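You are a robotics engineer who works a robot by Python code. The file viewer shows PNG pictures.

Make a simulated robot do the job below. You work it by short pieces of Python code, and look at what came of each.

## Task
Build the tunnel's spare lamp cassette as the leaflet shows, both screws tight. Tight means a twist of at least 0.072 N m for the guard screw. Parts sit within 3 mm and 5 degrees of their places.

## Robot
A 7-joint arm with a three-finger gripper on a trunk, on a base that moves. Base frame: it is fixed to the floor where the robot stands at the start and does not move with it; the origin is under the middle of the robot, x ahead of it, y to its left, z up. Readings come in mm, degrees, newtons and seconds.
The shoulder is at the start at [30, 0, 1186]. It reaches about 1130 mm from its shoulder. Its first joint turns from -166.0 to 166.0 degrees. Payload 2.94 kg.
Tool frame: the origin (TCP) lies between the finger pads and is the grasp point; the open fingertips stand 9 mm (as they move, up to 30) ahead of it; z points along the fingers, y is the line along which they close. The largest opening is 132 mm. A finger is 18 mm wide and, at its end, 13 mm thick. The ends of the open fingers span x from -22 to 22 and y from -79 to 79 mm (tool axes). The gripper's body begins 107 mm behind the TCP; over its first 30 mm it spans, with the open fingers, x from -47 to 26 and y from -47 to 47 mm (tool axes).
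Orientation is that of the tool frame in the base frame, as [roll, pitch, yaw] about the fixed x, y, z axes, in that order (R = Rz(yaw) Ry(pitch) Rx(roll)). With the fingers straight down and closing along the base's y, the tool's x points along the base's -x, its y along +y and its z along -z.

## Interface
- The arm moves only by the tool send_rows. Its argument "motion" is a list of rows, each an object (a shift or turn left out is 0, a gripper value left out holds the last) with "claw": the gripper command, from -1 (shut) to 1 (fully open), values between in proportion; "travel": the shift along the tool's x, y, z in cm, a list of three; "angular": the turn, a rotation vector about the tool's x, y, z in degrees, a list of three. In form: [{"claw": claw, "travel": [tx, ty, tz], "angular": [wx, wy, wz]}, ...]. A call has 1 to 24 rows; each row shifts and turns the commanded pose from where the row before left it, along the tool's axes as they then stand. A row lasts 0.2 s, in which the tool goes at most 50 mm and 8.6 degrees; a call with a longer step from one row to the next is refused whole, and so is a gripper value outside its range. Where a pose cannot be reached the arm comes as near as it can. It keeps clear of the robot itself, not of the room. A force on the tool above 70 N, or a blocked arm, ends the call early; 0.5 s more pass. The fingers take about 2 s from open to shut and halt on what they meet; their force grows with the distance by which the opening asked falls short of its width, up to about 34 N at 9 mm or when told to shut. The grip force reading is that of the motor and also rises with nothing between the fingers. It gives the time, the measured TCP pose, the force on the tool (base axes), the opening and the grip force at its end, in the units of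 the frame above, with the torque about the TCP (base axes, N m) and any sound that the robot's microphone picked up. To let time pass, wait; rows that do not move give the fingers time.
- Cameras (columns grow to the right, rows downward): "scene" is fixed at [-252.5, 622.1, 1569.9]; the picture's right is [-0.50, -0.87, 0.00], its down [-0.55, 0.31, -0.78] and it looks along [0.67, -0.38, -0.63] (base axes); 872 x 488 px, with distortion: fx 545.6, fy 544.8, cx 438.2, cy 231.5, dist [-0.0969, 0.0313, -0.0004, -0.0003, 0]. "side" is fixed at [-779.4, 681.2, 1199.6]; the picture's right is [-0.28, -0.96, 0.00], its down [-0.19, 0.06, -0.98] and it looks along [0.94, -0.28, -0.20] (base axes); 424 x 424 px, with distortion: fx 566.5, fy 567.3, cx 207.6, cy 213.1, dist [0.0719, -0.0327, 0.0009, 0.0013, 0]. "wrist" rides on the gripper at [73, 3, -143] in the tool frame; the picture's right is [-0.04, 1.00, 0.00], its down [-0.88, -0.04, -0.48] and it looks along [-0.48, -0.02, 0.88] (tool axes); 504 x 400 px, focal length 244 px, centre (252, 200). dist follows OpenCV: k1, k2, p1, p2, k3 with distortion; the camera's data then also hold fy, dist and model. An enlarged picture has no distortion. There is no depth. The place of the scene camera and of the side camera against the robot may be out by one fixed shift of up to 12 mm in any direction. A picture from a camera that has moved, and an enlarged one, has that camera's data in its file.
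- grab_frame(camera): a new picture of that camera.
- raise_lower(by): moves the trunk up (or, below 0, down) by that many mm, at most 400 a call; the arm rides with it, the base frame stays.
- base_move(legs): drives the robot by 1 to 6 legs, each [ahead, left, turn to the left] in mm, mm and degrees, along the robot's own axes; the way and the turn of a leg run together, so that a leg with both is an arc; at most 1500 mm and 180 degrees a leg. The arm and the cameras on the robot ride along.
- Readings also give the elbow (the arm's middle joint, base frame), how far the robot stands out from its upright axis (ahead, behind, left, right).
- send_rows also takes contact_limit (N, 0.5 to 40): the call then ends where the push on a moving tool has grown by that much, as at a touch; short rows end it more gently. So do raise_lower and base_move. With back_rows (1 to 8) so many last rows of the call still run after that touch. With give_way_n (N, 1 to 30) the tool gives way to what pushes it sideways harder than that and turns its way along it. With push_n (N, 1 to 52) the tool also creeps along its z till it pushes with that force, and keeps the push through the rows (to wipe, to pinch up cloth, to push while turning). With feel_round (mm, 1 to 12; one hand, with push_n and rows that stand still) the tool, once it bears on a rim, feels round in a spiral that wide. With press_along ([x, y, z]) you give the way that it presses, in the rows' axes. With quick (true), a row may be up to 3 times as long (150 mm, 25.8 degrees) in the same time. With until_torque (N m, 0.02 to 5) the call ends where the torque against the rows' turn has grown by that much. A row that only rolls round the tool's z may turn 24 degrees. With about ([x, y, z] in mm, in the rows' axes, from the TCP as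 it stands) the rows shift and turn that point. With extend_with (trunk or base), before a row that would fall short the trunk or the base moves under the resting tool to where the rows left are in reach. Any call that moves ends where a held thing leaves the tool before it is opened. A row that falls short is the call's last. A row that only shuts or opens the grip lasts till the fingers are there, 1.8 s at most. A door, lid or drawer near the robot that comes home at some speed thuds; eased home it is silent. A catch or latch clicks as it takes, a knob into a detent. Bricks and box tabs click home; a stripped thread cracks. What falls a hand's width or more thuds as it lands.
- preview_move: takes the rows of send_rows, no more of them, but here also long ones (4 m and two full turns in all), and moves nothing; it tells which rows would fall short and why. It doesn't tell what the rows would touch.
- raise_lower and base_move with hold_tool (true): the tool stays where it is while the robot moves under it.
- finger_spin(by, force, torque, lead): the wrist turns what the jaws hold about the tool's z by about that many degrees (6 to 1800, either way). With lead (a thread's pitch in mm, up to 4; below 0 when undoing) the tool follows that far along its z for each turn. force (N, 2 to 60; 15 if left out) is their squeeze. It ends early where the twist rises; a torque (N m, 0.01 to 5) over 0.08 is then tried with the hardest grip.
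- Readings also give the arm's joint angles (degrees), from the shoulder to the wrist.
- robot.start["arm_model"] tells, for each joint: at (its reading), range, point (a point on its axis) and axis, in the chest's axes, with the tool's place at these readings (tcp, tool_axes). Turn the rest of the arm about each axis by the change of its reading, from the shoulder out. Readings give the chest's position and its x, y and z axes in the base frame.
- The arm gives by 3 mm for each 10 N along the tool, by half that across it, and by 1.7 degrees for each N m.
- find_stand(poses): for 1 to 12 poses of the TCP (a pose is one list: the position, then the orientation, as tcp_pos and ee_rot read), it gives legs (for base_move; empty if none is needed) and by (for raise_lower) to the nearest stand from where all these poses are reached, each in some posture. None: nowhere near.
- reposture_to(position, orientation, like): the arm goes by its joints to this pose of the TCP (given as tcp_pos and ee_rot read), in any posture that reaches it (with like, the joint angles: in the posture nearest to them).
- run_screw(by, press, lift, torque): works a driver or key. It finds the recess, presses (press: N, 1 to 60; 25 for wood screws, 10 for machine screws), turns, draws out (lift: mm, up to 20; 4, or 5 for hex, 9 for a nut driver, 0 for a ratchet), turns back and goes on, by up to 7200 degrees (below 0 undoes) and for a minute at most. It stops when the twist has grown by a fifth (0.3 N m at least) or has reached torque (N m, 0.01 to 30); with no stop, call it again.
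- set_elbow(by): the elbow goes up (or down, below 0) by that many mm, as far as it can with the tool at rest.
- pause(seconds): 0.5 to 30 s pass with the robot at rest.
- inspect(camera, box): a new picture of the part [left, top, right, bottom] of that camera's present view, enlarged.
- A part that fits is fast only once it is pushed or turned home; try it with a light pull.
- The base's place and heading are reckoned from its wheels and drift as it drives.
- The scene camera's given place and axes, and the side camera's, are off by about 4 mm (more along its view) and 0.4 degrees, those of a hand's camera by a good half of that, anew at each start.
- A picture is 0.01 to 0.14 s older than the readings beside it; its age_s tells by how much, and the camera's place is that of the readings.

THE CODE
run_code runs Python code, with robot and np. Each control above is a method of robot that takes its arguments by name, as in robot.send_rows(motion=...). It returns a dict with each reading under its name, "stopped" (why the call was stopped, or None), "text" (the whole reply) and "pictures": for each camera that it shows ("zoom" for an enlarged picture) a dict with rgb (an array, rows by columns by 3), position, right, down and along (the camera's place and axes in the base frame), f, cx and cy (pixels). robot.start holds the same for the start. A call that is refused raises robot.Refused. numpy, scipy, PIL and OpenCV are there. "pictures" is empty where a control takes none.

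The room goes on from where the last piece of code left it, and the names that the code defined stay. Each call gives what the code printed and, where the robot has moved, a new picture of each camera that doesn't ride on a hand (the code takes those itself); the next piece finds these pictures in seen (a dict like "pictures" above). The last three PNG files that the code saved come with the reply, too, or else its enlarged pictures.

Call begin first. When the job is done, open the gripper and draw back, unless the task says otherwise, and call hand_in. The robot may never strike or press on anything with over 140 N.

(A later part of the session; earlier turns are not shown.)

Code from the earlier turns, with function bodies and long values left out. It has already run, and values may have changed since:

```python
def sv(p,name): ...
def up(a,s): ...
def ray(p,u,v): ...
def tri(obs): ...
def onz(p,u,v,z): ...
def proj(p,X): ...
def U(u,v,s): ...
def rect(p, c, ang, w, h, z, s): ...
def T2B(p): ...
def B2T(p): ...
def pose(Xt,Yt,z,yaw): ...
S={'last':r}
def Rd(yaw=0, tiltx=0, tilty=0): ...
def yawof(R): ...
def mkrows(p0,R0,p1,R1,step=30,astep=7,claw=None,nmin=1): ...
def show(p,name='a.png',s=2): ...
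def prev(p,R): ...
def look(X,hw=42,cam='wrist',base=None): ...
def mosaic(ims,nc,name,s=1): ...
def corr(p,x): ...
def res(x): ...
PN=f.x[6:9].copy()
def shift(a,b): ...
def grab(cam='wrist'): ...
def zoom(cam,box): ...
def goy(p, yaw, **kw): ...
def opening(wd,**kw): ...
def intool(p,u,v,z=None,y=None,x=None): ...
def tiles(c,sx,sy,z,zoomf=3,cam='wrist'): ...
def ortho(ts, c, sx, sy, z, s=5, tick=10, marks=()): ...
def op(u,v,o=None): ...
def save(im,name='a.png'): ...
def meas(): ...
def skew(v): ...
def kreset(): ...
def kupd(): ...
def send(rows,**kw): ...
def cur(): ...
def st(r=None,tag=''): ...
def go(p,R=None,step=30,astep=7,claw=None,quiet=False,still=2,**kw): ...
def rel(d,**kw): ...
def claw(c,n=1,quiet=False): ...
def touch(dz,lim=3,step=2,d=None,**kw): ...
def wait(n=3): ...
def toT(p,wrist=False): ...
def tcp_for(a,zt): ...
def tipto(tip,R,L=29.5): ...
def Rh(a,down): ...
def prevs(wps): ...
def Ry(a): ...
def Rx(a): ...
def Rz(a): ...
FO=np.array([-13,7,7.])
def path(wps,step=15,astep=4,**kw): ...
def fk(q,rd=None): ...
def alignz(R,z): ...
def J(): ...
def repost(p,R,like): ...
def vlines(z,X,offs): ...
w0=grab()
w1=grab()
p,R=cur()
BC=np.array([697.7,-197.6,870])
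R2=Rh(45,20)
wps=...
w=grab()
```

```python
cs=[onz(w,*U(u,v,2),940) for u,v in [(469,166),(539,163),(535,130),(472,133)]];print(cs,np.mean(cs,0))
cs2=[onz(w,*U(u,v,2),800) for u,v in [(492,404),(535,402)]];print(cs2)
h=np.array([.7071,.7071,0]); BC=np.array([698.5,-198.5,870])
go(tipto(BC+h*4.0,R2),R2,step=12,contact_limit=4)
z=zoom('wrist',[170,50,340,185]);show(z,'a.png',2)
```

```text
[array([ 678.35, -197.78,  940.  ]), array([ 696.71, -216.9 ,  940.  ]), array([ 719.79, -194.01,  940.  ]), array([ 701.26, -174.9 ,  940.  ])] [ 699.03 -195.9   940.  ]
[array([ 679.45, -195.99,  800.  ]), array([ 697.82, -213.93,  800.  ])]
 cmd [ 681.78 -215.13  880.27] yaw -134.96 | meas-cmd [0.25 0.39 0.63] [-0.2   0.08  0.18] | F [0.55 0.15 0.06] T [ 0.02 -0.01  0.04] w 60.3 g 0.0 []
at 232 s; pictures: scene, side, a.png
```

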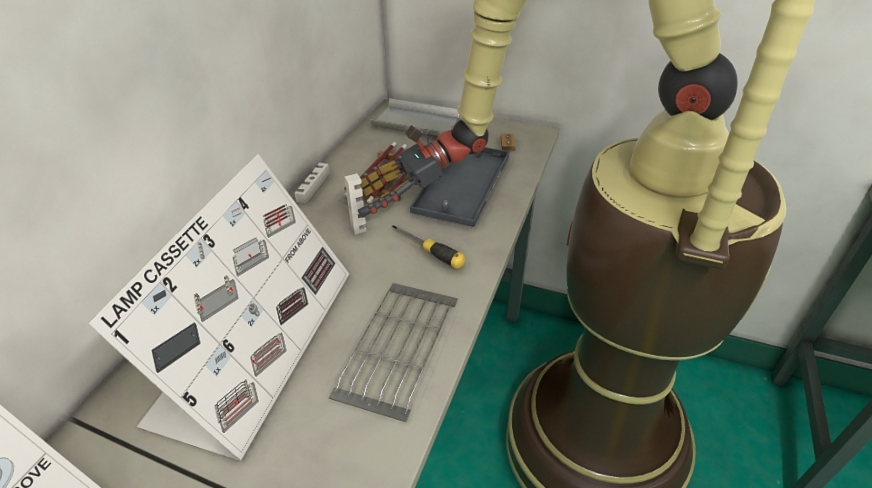

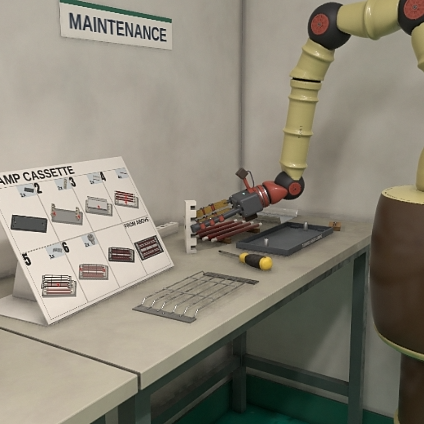

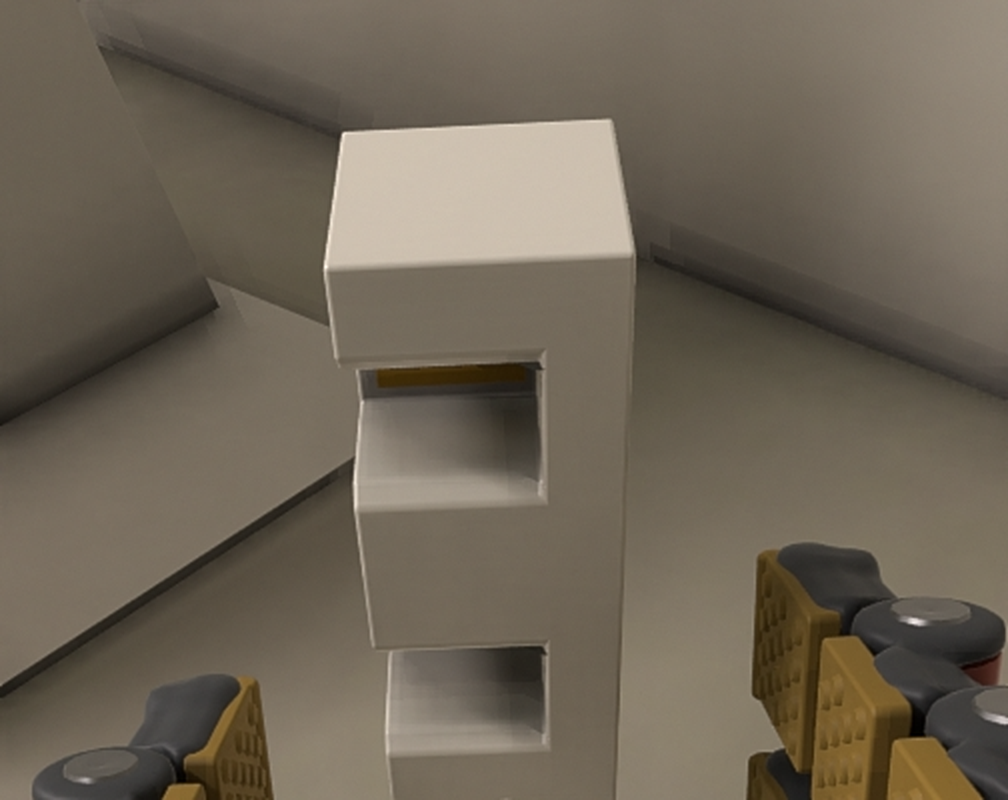

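```python
cs=np.array([onz(z,*U(u,v,2),940) for u,v in [(324,269),(635,256),(612,120),(341,132)]]);c=cs.mean(0);print(cs,c)
d=z['R'].T@(c-z['tcp']);print(d)
p,R=cur(); go(p+R[:,1]*(d[1]+0.3)+h*2.0,R,contact_limit=4)
send([{'claw':33/66-1},{},{'claw':19/66-1},{},{}]);st()
rel([0,0,3.5],step=2); wait(5)
show(look(BC,hw=45,cam='side'),'a.png',1.5)
```

```text
[[ 679.67 -198.08  940.  ]
 [ 697.82 -216.87  940.  ]
 [ 717.89 -196.77  940.  ]
 [ 699.68 -177.8   940.  ]] [ 698.76 -197.38  940.  ]
[64.18 -0.26  2.93]
 cmd [ 682.97 -213.68  880.23] yaw -134.94 | meas-cmd [-0.91  0.22 -0.03] [-0.18  0.06  0.06] | F [ 0.24 -0.15 -0.3 ] T [ 0.01  0.01 -0.02] w 60.3 g 0.1 []
 cmd [ 682.87 -213.67  880.31] yaw -134.93 | meas-cmd [-0.5  -0.05  0.19] [ 0.32 -0.22  0.02] | F [-0.34  0.02  1.05] T [-0.03 -0.02  0.02] w 26.0 g 23.4 []
 cmd [ 682.96 -213.7   883.54] yaw -134.92 | meas-cmd [ 0.56 -0.2  -1.34] [0.11 0.11 0.19] | F [-0.44 -0.19 -1.69] T [ 0.02  0.05 -0.02] w 26.0 g 23.6 []
 cmd [ 683.07 -213.73  883.34] yaw -134.92 | meas-cmd [ 0.59 -0.16 -1.14] [ 0.17  0.03 -0.01] | F [ 0.05 -0.13 -1.71] T [-0.02  0.03  0.02] w 26.0 g 23.1 []
at 237 s; pictures: scene, side, a.png
```

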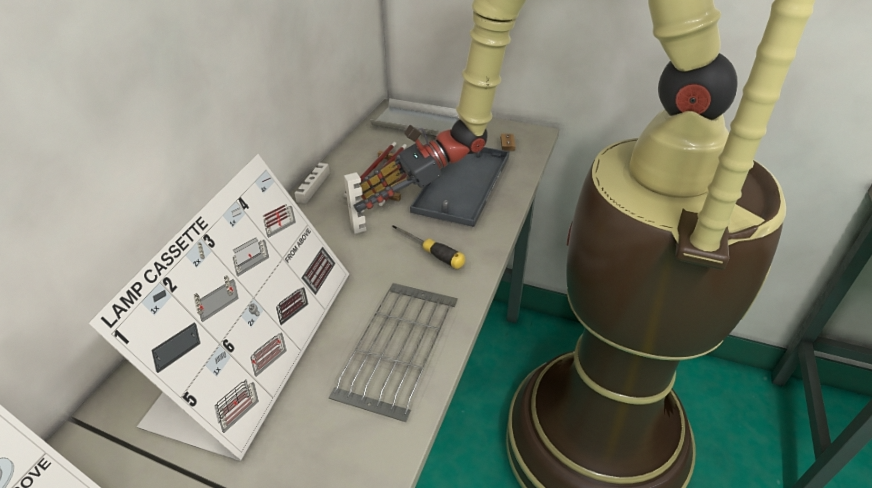

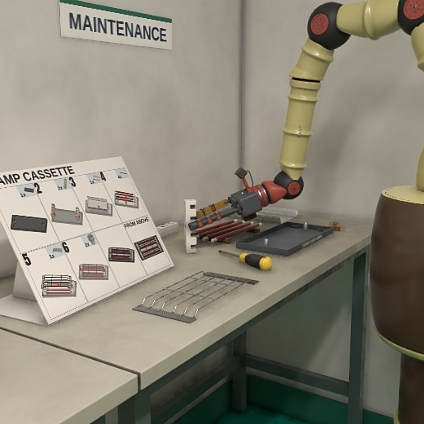

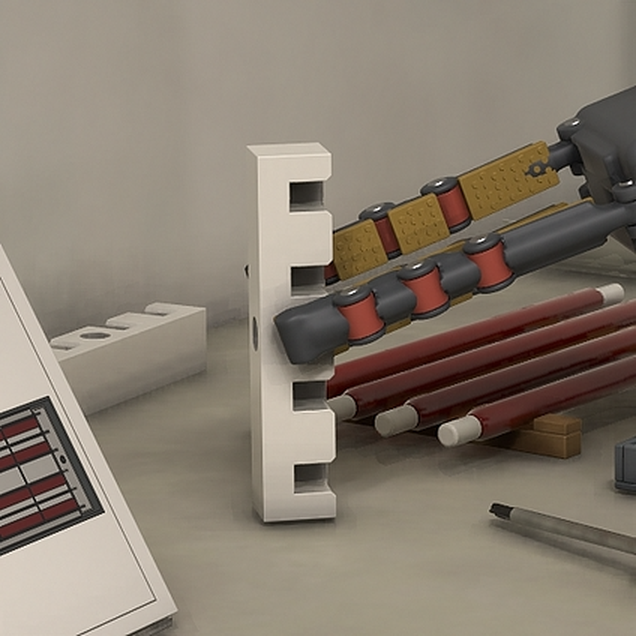

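```python
R3=Rd(-135)@Ry(-20);L=np.array([712,-202,807.5])
wps=[(cur()[0]+[0,0,20],R2),(tipto([700,-205,885],Rd(-135)@Ry(30)),Rd(-135)@Ry(30)),(tipto([705,-205,860],Rd(-135)),Rd(-135)),(tipto(L+[0,0,25],R3),R3),(tipto(L+[0,0,7],R3),R3)]
prevs(wps); ok=path(wps); print(J())
if ok:
    touch(14,lim=2.5,step=0.7); wait(3)
show(look(L,hw=45,cam='side'),'a.png',1.5)
```

```text
every row is in reach
 cmd [ 719.56 -195.17  842.72] yaw -135.04 | meas-cmd [ 0.9  -0.52  1.18] [ 0.12  0.03 -0.09] | F [ 0.02 -0.12 -2.  ] T [ 0.03  0.   -0.03] w 26.0 g 22.8 []
[-16.5  63.2  -4.7  77.2 -10.6  62.  157.8]
 cmd [ 719.56 -195.17  835.4 ] yaw -135.04 | meas-cmd [-1.05  0.73  0.  ] [ 0.19 -0.05 -0.09] | F [-0.39 -0.46  0.  ] T [ 0.02 -0.06 -0.06] w 26.0 g 23.3 ["stopped in row 13: the force on the tool changed by as much as was asked; the commanded pose now lies on the row's line, as far along as the tool got"]
 cmd [ 719.41 -195.06  835.4 ] yaw -135.05 | meas-cmd [-0.89  0.61 -0.  ] [ 0.16 -0.05 -0.09] | F [ 0.08 -0.78 -0.23] T [ 0.05 -0.03 -0.01] w 26.0 g 23.6 []
at 250 s; pictures: scene, side, a.png
```

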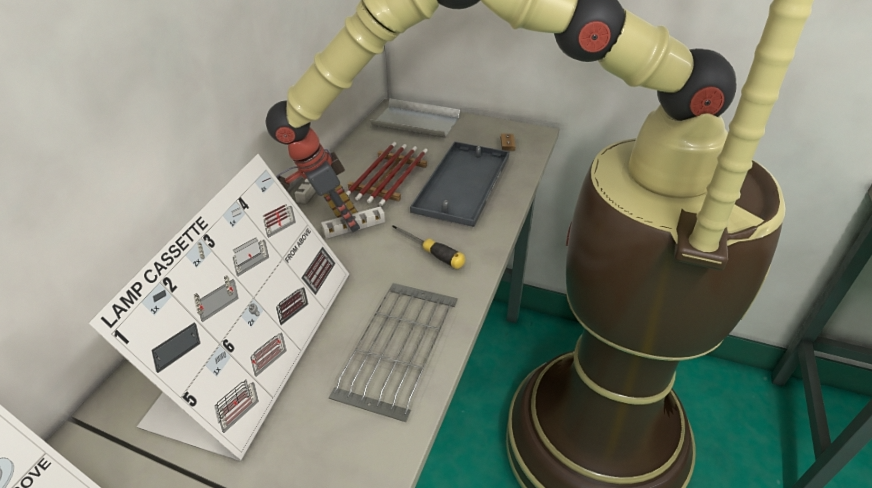

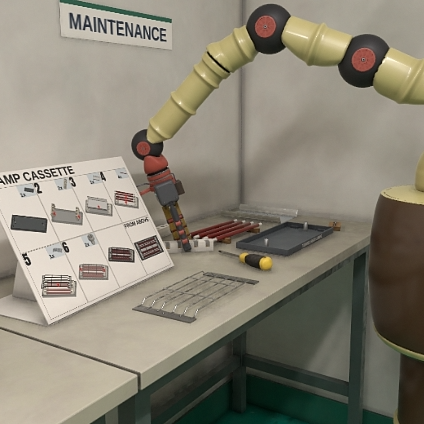

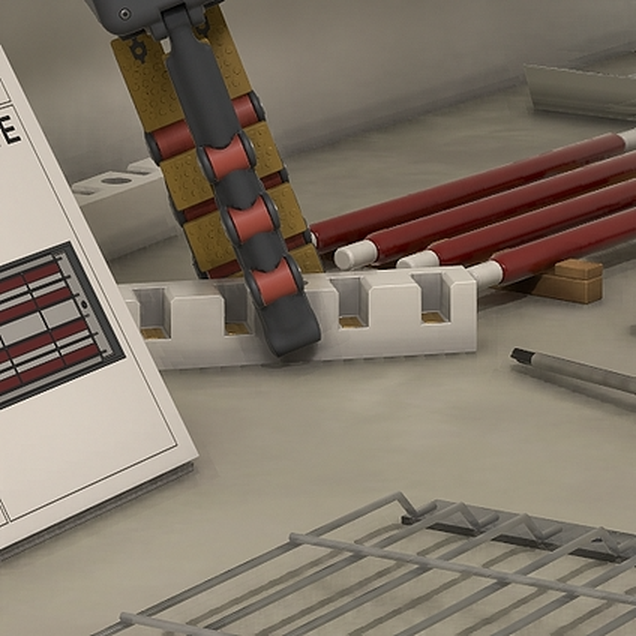

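```python
send([{'claw':29/66-1},{},{'claw':46/66-1},{},{}]);st()
rel([0,0,25],quiet=True)
go([712,-202,875],Rd(-135))
t=tiles([712,-202],150,150,[828]); save(ortho(t,[712,-202],150,150,828,s=7))
```

```text
cmd [ 719.3  -194.94  835.52] yaw -135.05 | meas-cmd [-0.66  0.65  0.18] [ 0.09 -0.11 -0.05] | F [0.1  0.09 0.29] T [-0.05  0.    0.  ] w 46.2 g 0.1 []
 cmd [ 712.08 -202.08  874.78] yaw -134.99 | meas-cmd [ 0.4  -0.49 -0.68] [-0.32  0.19  0.09] | F [-0.16  0.33 -0.17] T [0.02 0.04 0.01] w 45.4 g 0.0 []
at 254 s; pictures: scene, side, a.png
```

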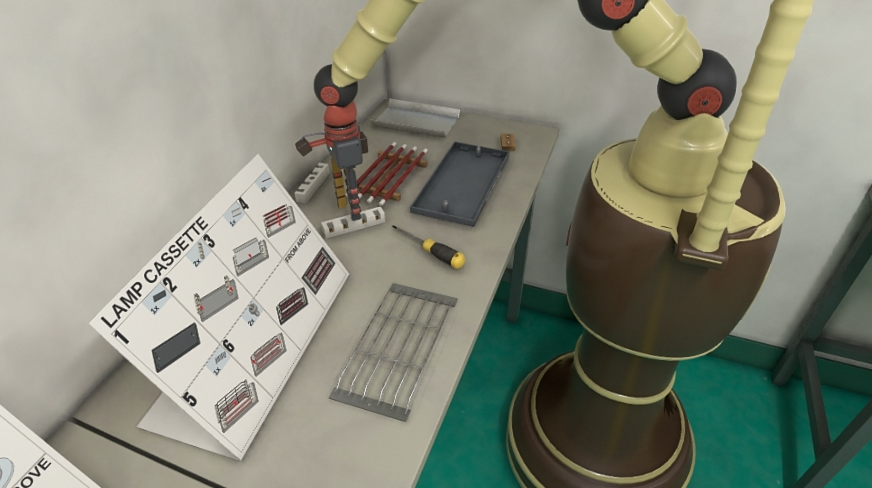

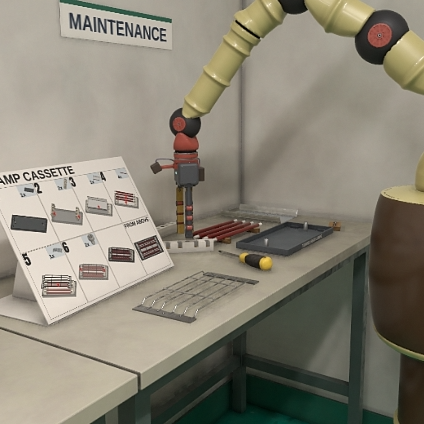

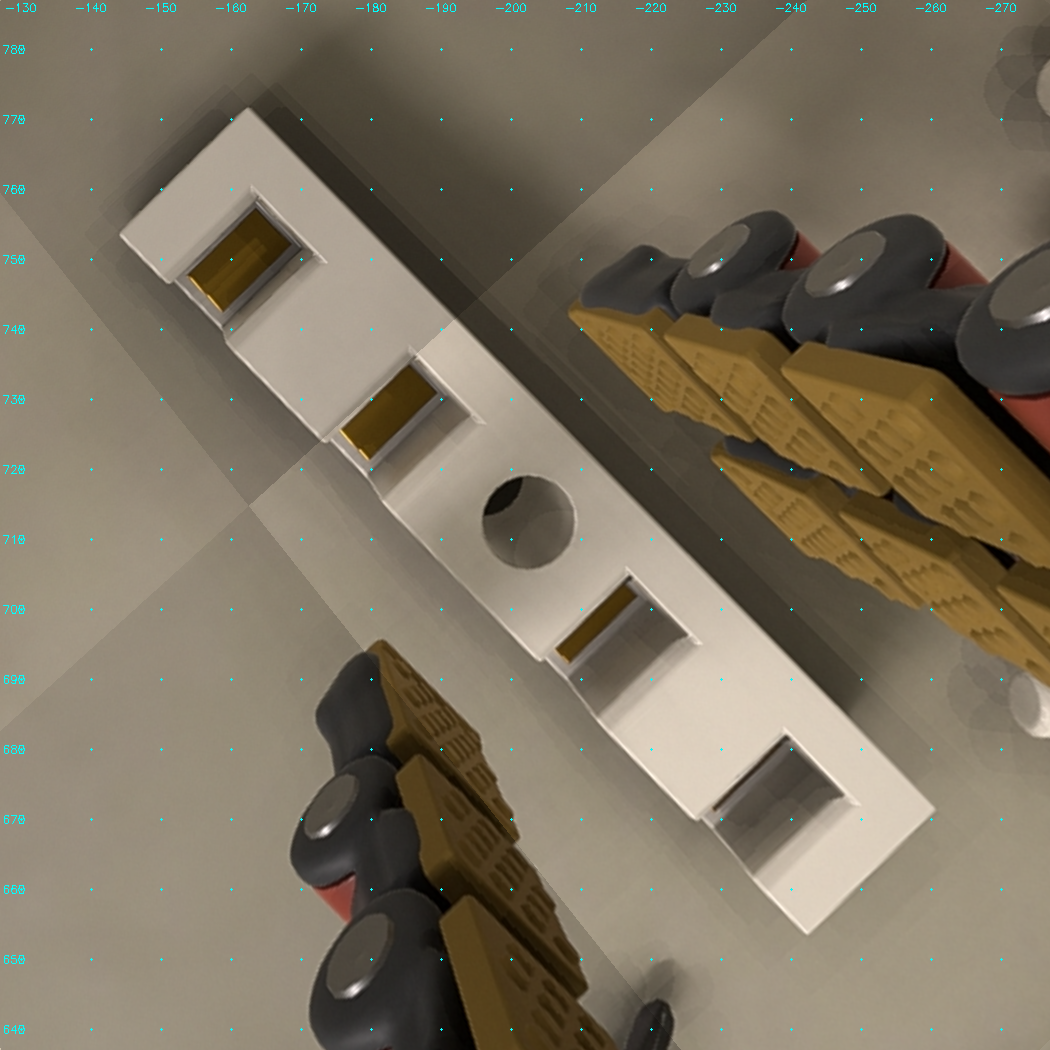

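```python
Hc=op(529,522);R=Rd(-135.6)
go([Hc[0]-0.4,Hc[1]-0.4,839.3],R,contact_limit=4)
opening(19.5,n=3)
rel([0,0,3.5],step=2); wait(6)
z0=zoom('wrist',[150,30,360,197])
path([(cur()[0]+[0,0,45],R),([650,-260,890],Rd(-90)),([580,-300,890],Rd(-40)),([534,-360,885],Rd(-0.25))],step=15,astep=5)
z1=zoom('wrist',[150,30,360,197])
mosaic([z0,z1],2,'a.png',1.6)
zp=look(PN,hw=42);show(zp,'b.png',2)
```

```text
cmd [ 712.15 -203.13  839.36] yaw -135.58 | meas-cmd [ 0.67 -0.89  0.24] [-0.19 -0.19  0.18] | F [ 0.26 -0.2   0.18] T [ 0.01  0.02 -0.01] w 45.4 g 0.0 []
 cmd [ 712.14 -203.52  839.41] yaw -135.57 | meas-cmd [-0.08 -2.35  0.19] [0.16 0.02 0.07] | F [ 0.09 -0.1   0.1 ] T [ 0.06 -0.04 -0.05] w 25.9 g 20.6 []
 cmd [ 712.11 -203.39  842.86] yaw -135.57 | meas-cmd [-0.19  0.78 -0.26] [0.14 0.15 0.07] | F [ 0.2  -0.05 -1.85] T [-0.01 -0.04  0.02] w 25.9 g 20.4 []
 cmd [ 712.09 -203.3   842.8 ] yaw -135.56 | meas-cmd [-0.1   0.62 -0.3 ] [0.13 0.13 0.06] | F [-0.25  0.04 -1.84] T [0. 0. 0.] w 25.9 g 20.4 []
 cmd [ 533.23 -360.18  884.48] yaw -0.31 | meas-cmd [-0.73 -0.1  -0.18] [-0.18 -0.03 -0.09] | F [-0.28 -0.1  -1.62] T [-0.02  0.03  0.03] w 25.9 g 20.8 []
at 269 s; pictures: scene, side, a.png, b.png
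```

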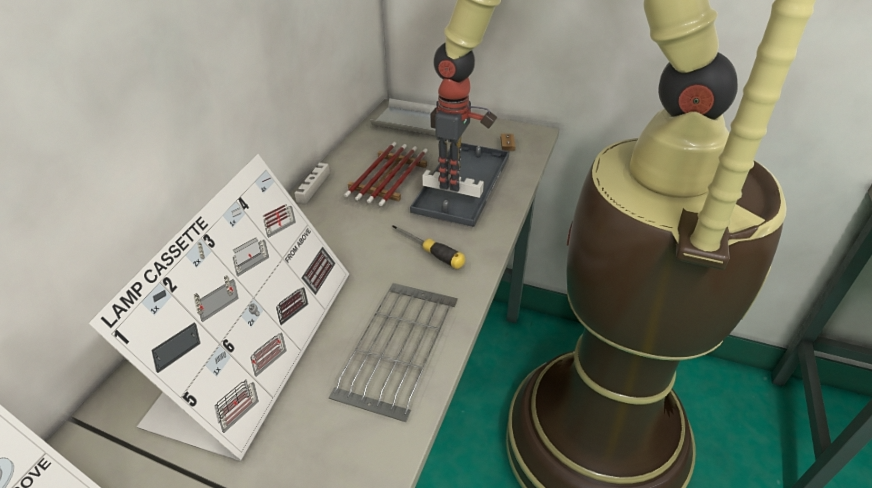

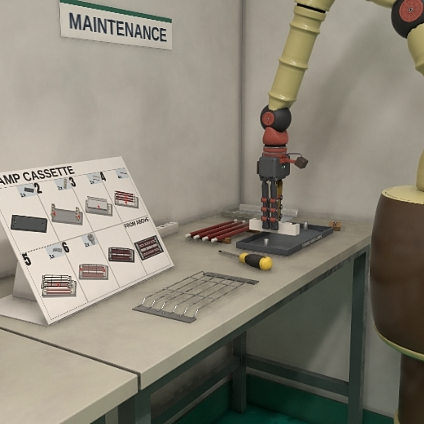

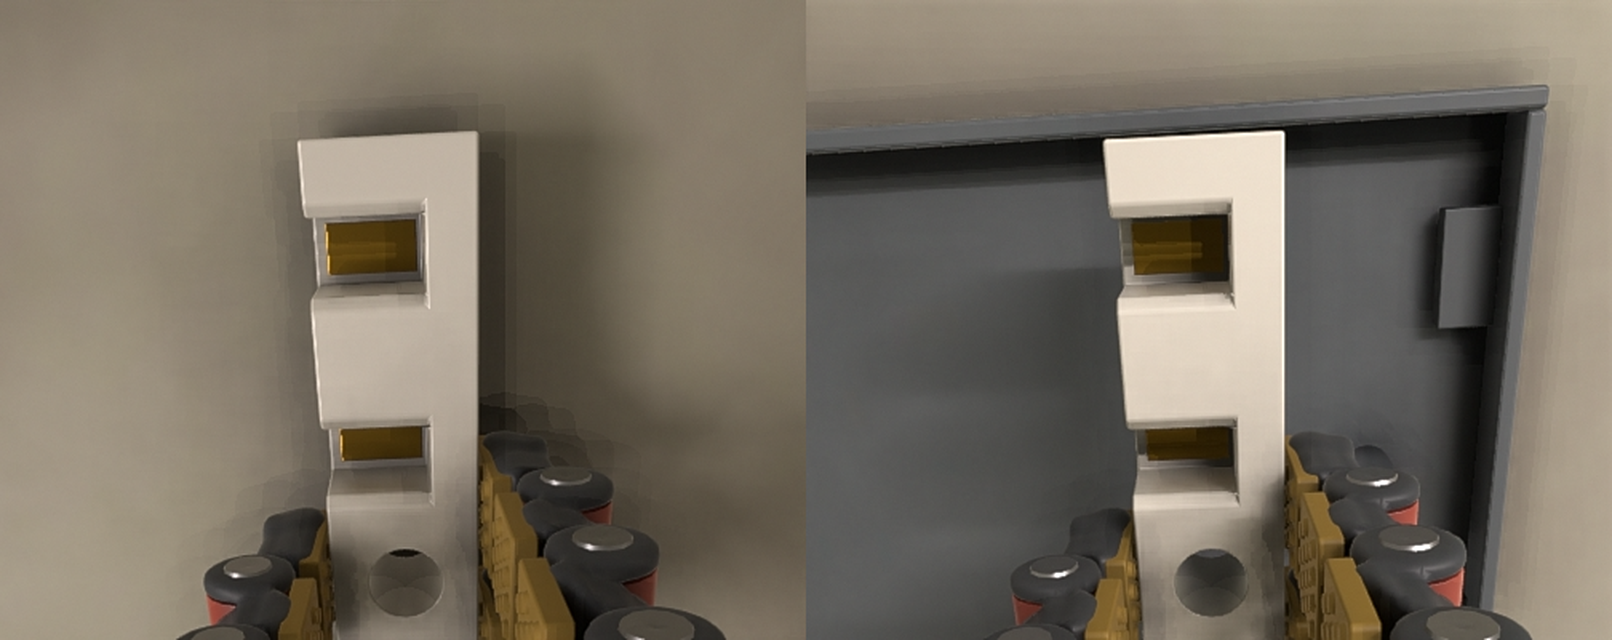

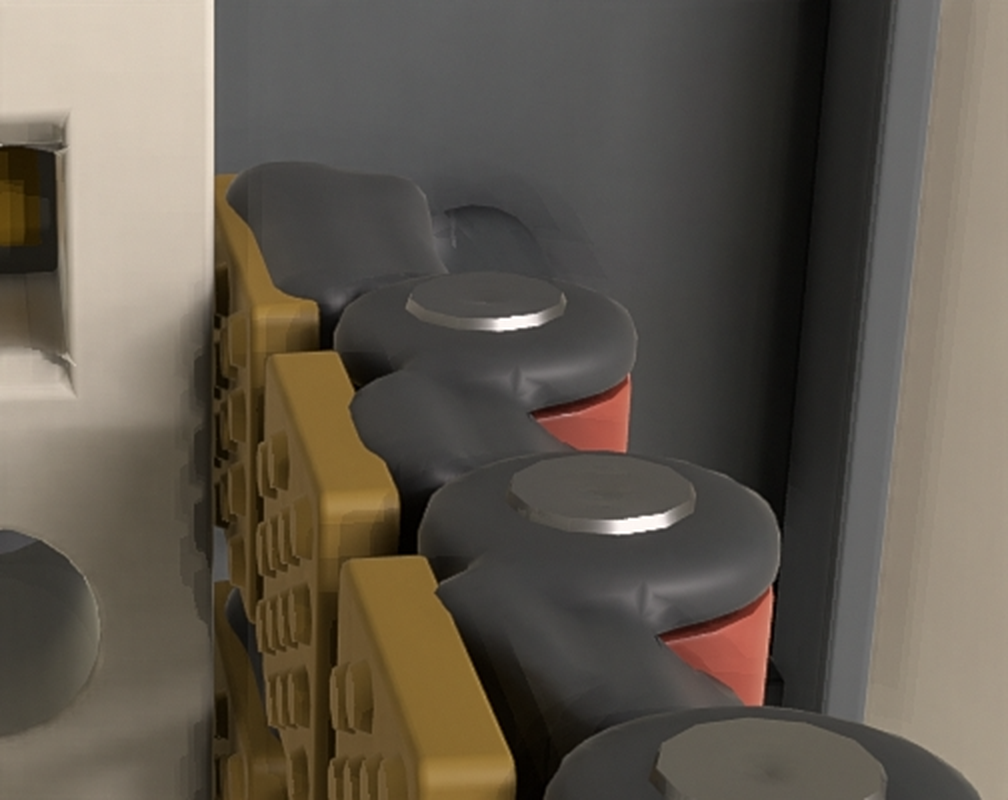

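```python
print('hole',intool(z1,*U(1211-806,583,1.6),z=11.3),'corners',intool(z1,*U(1104-806,141,1.6),z=11.3),intool(z1,*U(1284-806,131,1.6),z=11.3),intool(zp,*U(214,600,2),z=11.3))
go([534,-395,878],Rd(-0.25))
zp=look(PN,hw=42);show(zp,'b.png',2)
t=tiles([520,-340],150,120,[817]); save(ortho(t,[520,-340],150,120,817,s=7))
```

```text
hole [ 2.19 -0.46 11.3 ] corners [ 72.46 -12.78  11.3 ] [72.4  13.12 11.3 ] [ 3.67 12.77 11.3 ]
 cmd [ 533.81 -395.1   878.02] yaw -0.28 | meas-cmd [-0.57 -0.39 -0.02] [-0.17 -0.09 -0.12] | F [ 0.08 -0.8  -2.05] T [-0.    0.04  0.03] w 25.9 g 20.2 []
at 270 s; pictures: scene, side, b.png, a.png
```

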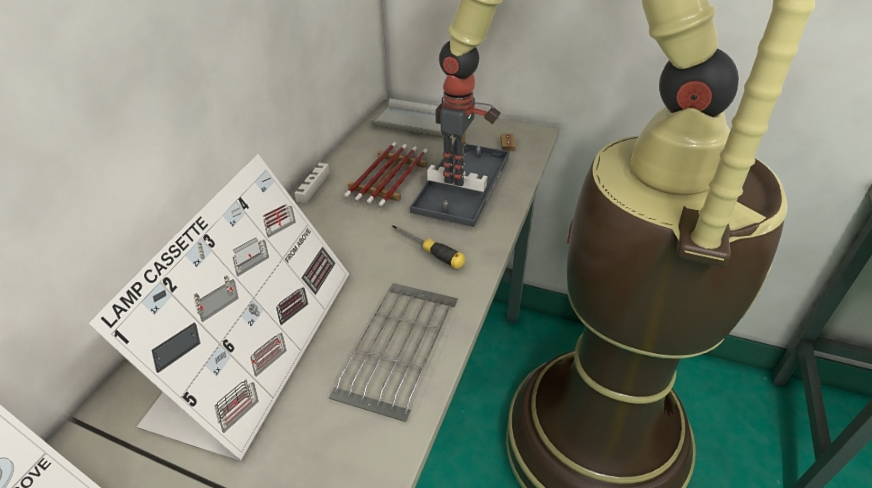

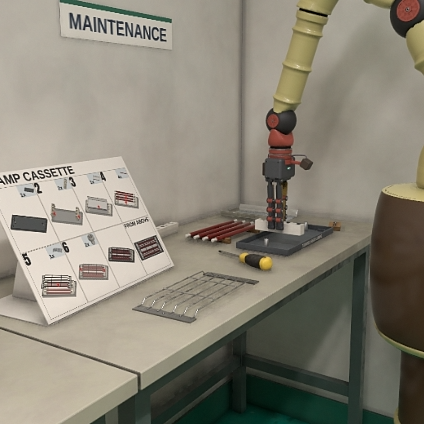

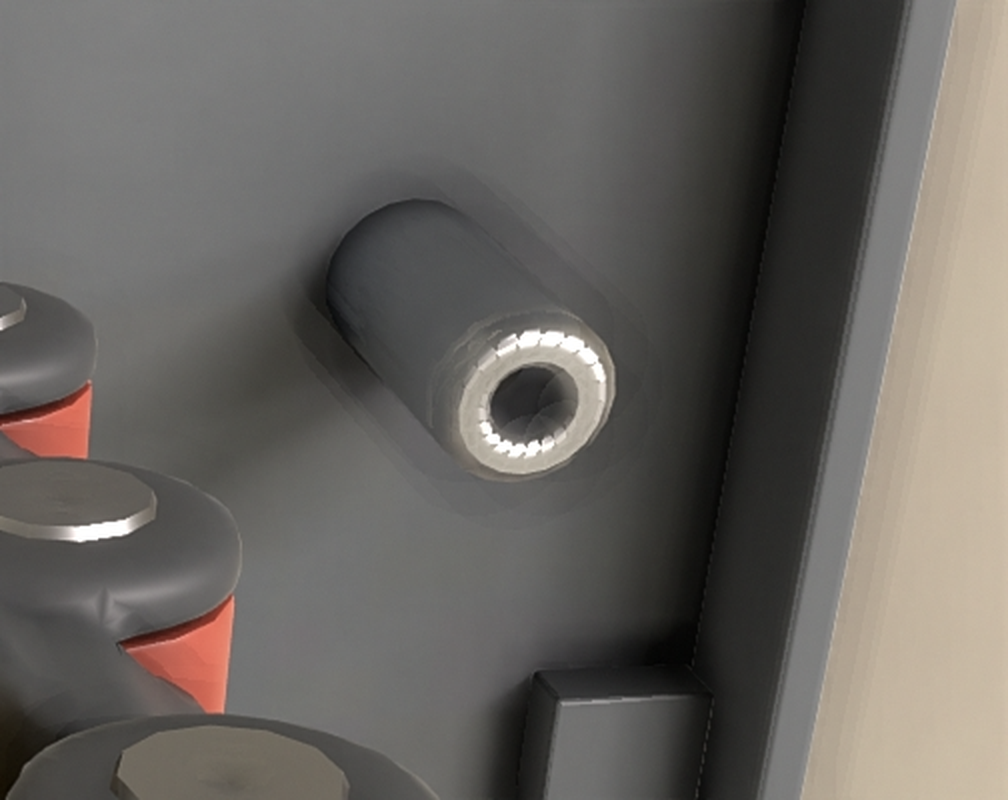

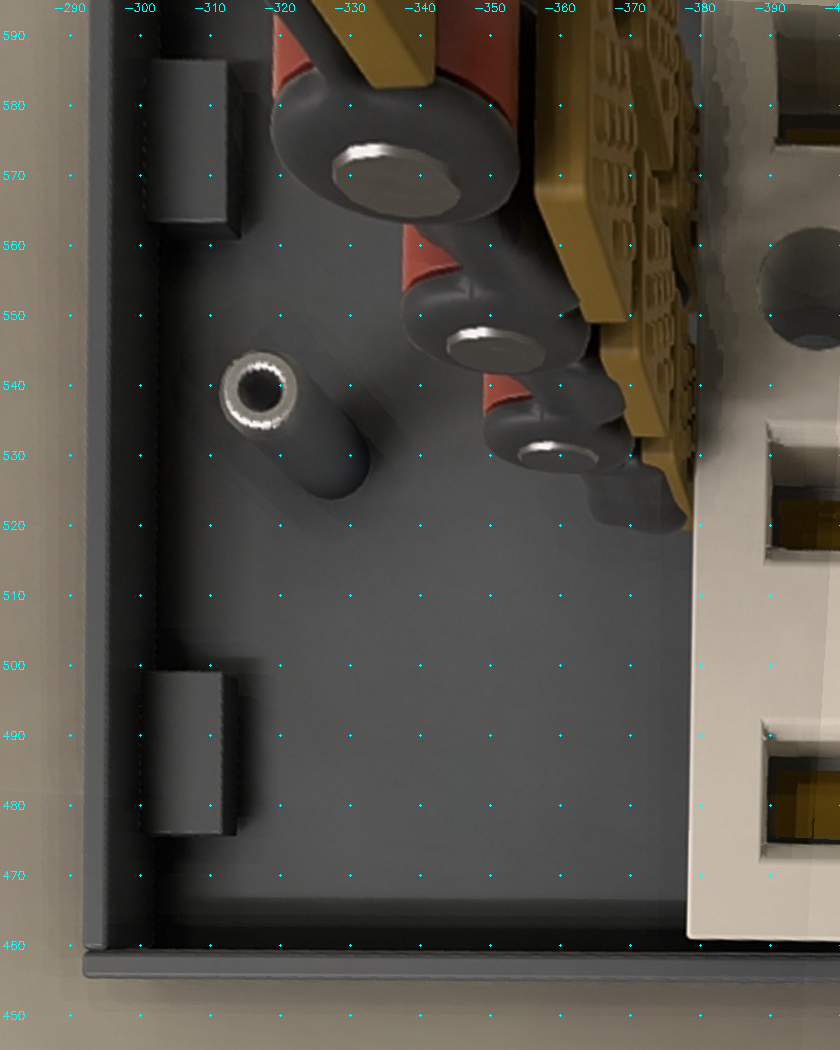

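```python
Pn=onz(zp,*U(534,406,2),830);print(Pn,zp['tcp'],zp['cmd'][0])
R=Rd(0.05);tgt=Pn-R@np.array([2.3,0,0]);tgt+=0.5*(zp['cmd'][0]-zp['tcp'])
go([tgt[0],tgt[1],876],R,step=15)
wait(2)
z1=zoom('wrist',[150,30,360,197]);show(z1,'a.png',2)
touch(14,lim=3,step=0.8)
```

```text
[ 534.65 -321.75  830.  ] [ 533.77 -395.3   877.82] [ 533.81 -395.1   878.02]
 cmd [ 537.21 -321.3   876.22] yaw 0.03 | meas-cmd [0.86 1.26 0.78] [-0.1   0.08 -0.03] | F [ 0.39  0.52 -1.79] T [-0.06 -0.04  0.  ] w 25.9 g 19.8 []
 cmd [ 537.38 -320.97  876.35] yaw 0.02 | meas-cmd [0.72 1.43 0.55] [-0.09  0.07 -0.02] | F [-0.04  0.39 -1.61] T [ 0.    0.   -0.03] w 25.9 g 20.5 []
 cmd [ 537.38 -320.97  872.5 ] yaw 0.02 | meas-cmd [0.76 1.01 0.  ] [-0.09  0.07 -0.02] | F [ 0.82  0.36 -0.7 ] T [-0.02  0.01  0.  ] w 25.9 g 20.0 ["stopped in row 8: the force on the tool changed by as much as was asked; the commanded pose now lies on the row's line, as far along as the tool got"]
at 274 s; pictures: scene, side, a.png
```

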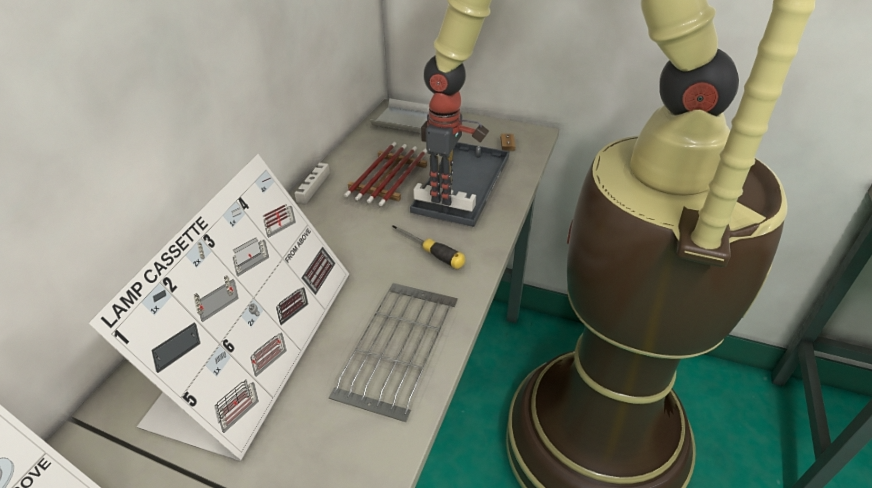

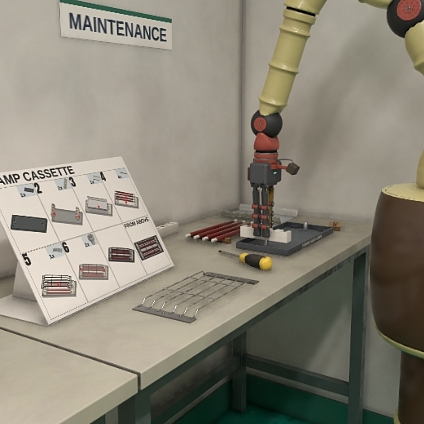

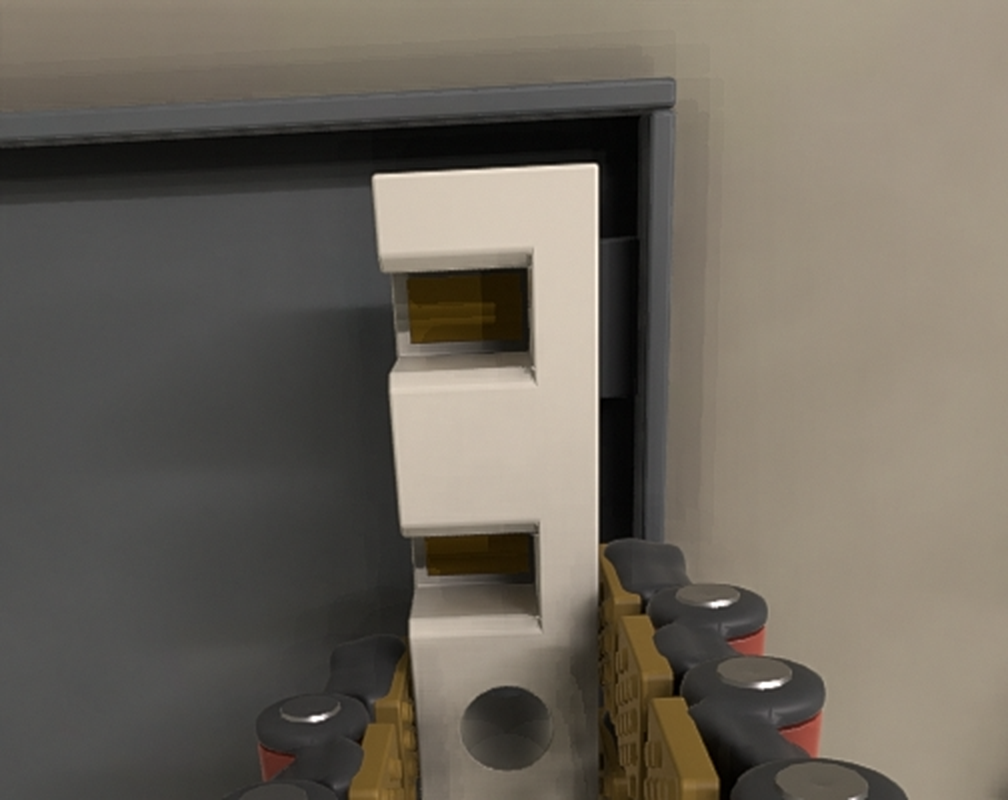

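```python
print(onz(zp,*U(534,406,2),833))
rel([0,0,2],quiet=True); rel([-1.8,-2.2,0]); 
touch(12,lim=3,step=0.8)
```

```text
[ 533.52 -322.87  833.  ]
 cmd [ 535.94 -323.19  873.87] yaw 0.01 | meas-cmd [ 0.99 -0.07 -0.67] [-0.07  0.06 -0.01] | F [-0.    0.04 -2.12] T [-0.02  0.02 -0.02] w 25.9 g 20.2 []
 cmd [ 535.94 -323.19  864.9 ] yaw 0.01 | meas-cmd [0.83 0.2  0.  ] [ 0.03  0.16 -0.01] | F [-1.59  1.99 -1.7 ] T [ 0.08  0.08 -0.02] w 25.9 g 20.2 ["stopped in row 14: the force on the tool changed by as much as was asked; the commanded pose now lies on the row's line, as far along as the tool got"]
at 279 s; pictures: scene, side
```

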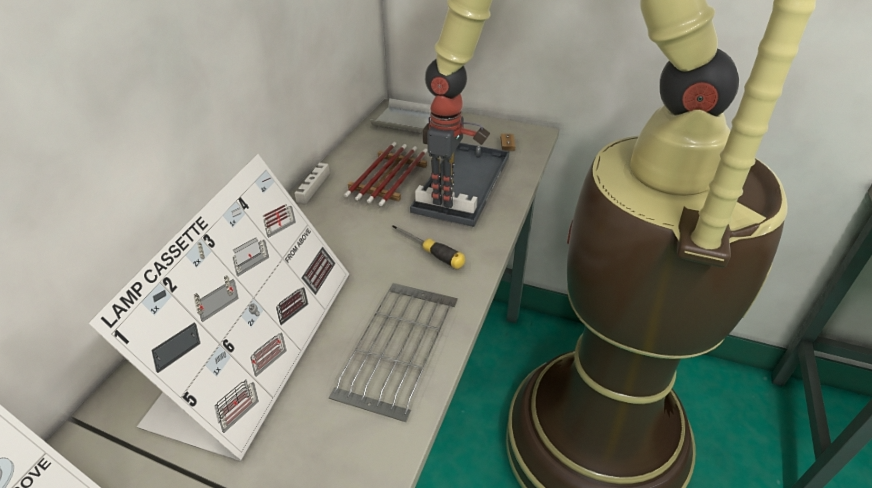

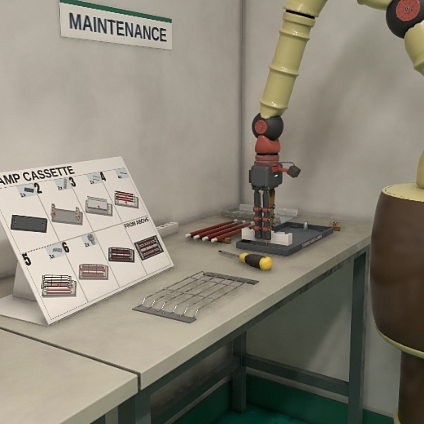

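```python
def F(n=3):
    r=send([{}]*n); return B2T(r['mean force'])
def insert(zmin,fz=3,step=2,gain=0.2,lim=6,verbose=True):
    while True:
        f=F(3);p,R=cur()
        if verbose: print(p,f,B2T(S['last']['wrist_torque']))
        if f[2]>fz or p[2]<=zmin+0.2 or np.linalg.norm(f[:2])>12: return f
        lat=np.where(np.abs(f[:2])>0.5,f[:2]*gain,0)
        go(p+[lat[0],lat[1],-min(step,p[2]-zmin)],R,step=1,still=0,quiet=True,contact_limit=lim)
insert(840,fz=1.5,step=2.5)
z1=zoom('wrist',[150,30,360,197]);show(z1,'a.png',2)
show(look(PN-FO,hw=35,cam='side'),'b.png',2)
```

```text
[ 536.06 -323.16  864.97] [-1.91  2.14 -2.3 ] [ 0.07  0.06 -0.01]
[ 535.73 -322.71  863.1 ] [ 0.46  2.31 -1.42] [ 0.07 -0.02  0.01]
[ 535.81 -322.25  860.17] [ 0.11  0.13 -1.87] [ 0.02 -0.01  0.03]
[ 535.94 -322.32  857.65] [ 0.05  0.03 -1.96] [-0.02  0.02 -0.01]
[ 536.06 -322.2   855.18] [-0.47 -0.06 -2.11] [-0.02  0.01  0.03]
[ 535.93 -322.25  852.81] [-0.33 -0.11 -1.46] [-0.01  0.01  0.02]
[ 536.29 -322.5   850.33] [ 0.09 -0.87 -1.87] [-0.02 -0.02 -0.01]
[ 536.17 -322.71  848.07] [-0.14 -0.1  -1.83] [ 0.02 -0.01 -0.01]
[ 535.98 -323.01  845.83] [-0.52  0.13 -1.89] [-0.03 -0.02 -0.01]
[ 535.82 -322.76  843.23] [-0.31 -0.91  1.63] [ 0.   -0.21 -0.01]
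at 294 s; pictures: scene, side, a.png, b.png
```

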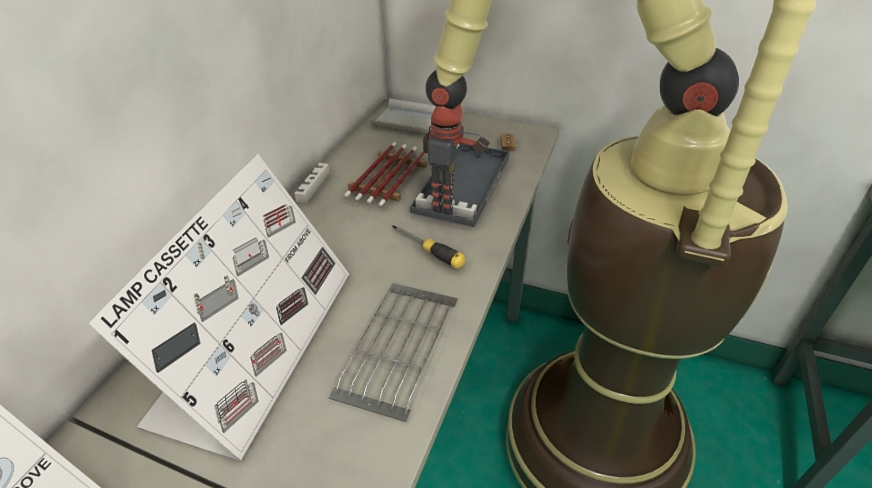

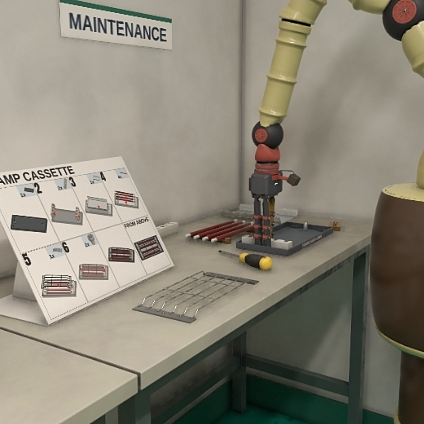

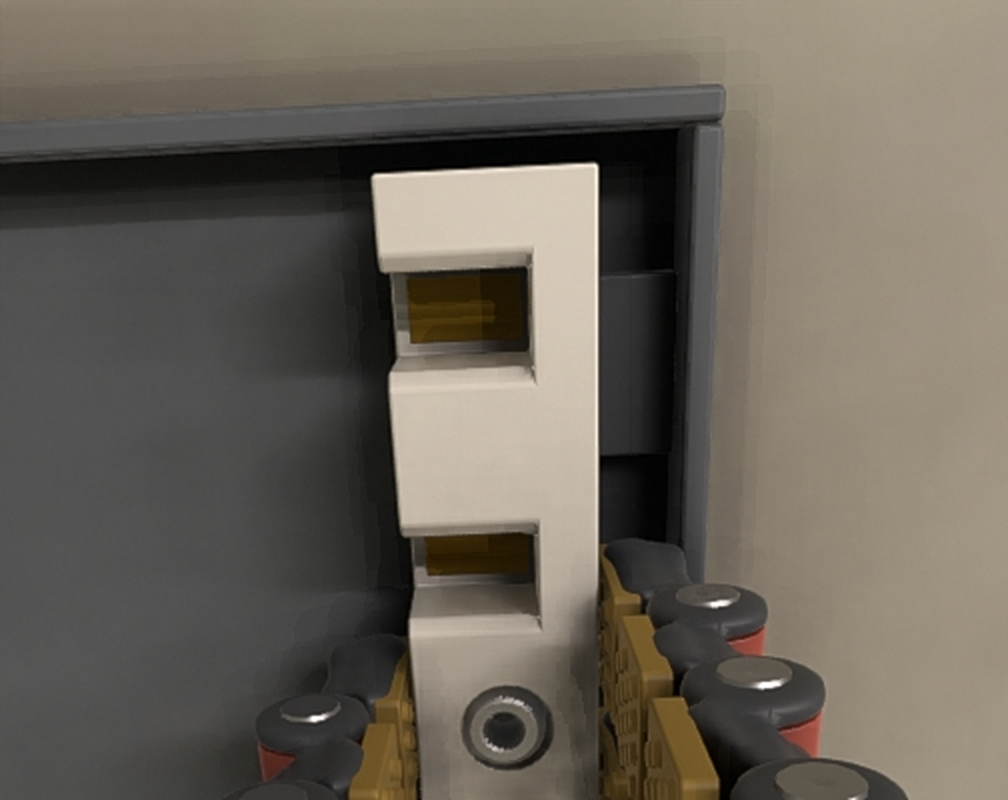

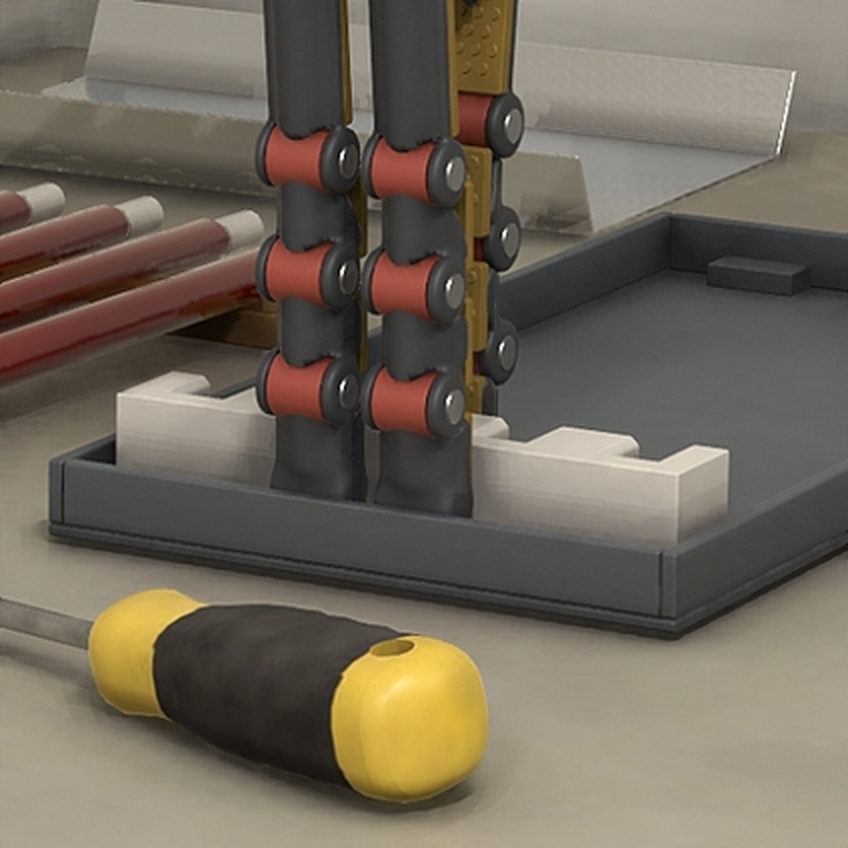

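```python
send([{'claw':29.5/66-1},{},{}]);st()
go(cur()[0]+[0,-0.5,0],quiet=True)
rel([0,0,22],step=6,contact_limit=5)
opening(60,quiet=True)
go([560,-323,900])
t=tiles([534,-323],180,80,[817,833]); save(ortho(t,[534,-323],180,80,832.5,s=6))
show(look(PN-FO,hw=35,cam='side'),'b.png',2)
```

```text
cmd [ 535.81 -322.75  843.18] yaw 0.00 | meas-cmd [-0.07  0.09 -0.38] [-0.1   0.11 -0.  ] | F [-0.49 -1.16  0.32] T [-0.07 -0.02 -0.01] w 29.5 g 0.0 []
 cmd [ 535.57 -323.33  865.28] yaw 0.00 | meas-cmd [-1.34  0.12  0.32] [ 0.35  0.01 -0.  ] | F [0.16 0.31 0.35] T [-0.01  0.02  0.03] w 29.9 g 0.0 []
 cmd [ 559.93 -322.92  900.08] yaw 0.00 | meas-cmd [-0.44  0.57  0.52] [ 0.22  0.02 -0.  ] | F [-0.01  0.05  0.39] T [-0.02 -0.01  0.  ] w 59.8 g 0.0 []
at 299 s; pictures: scene, side, a.png, b.png
```

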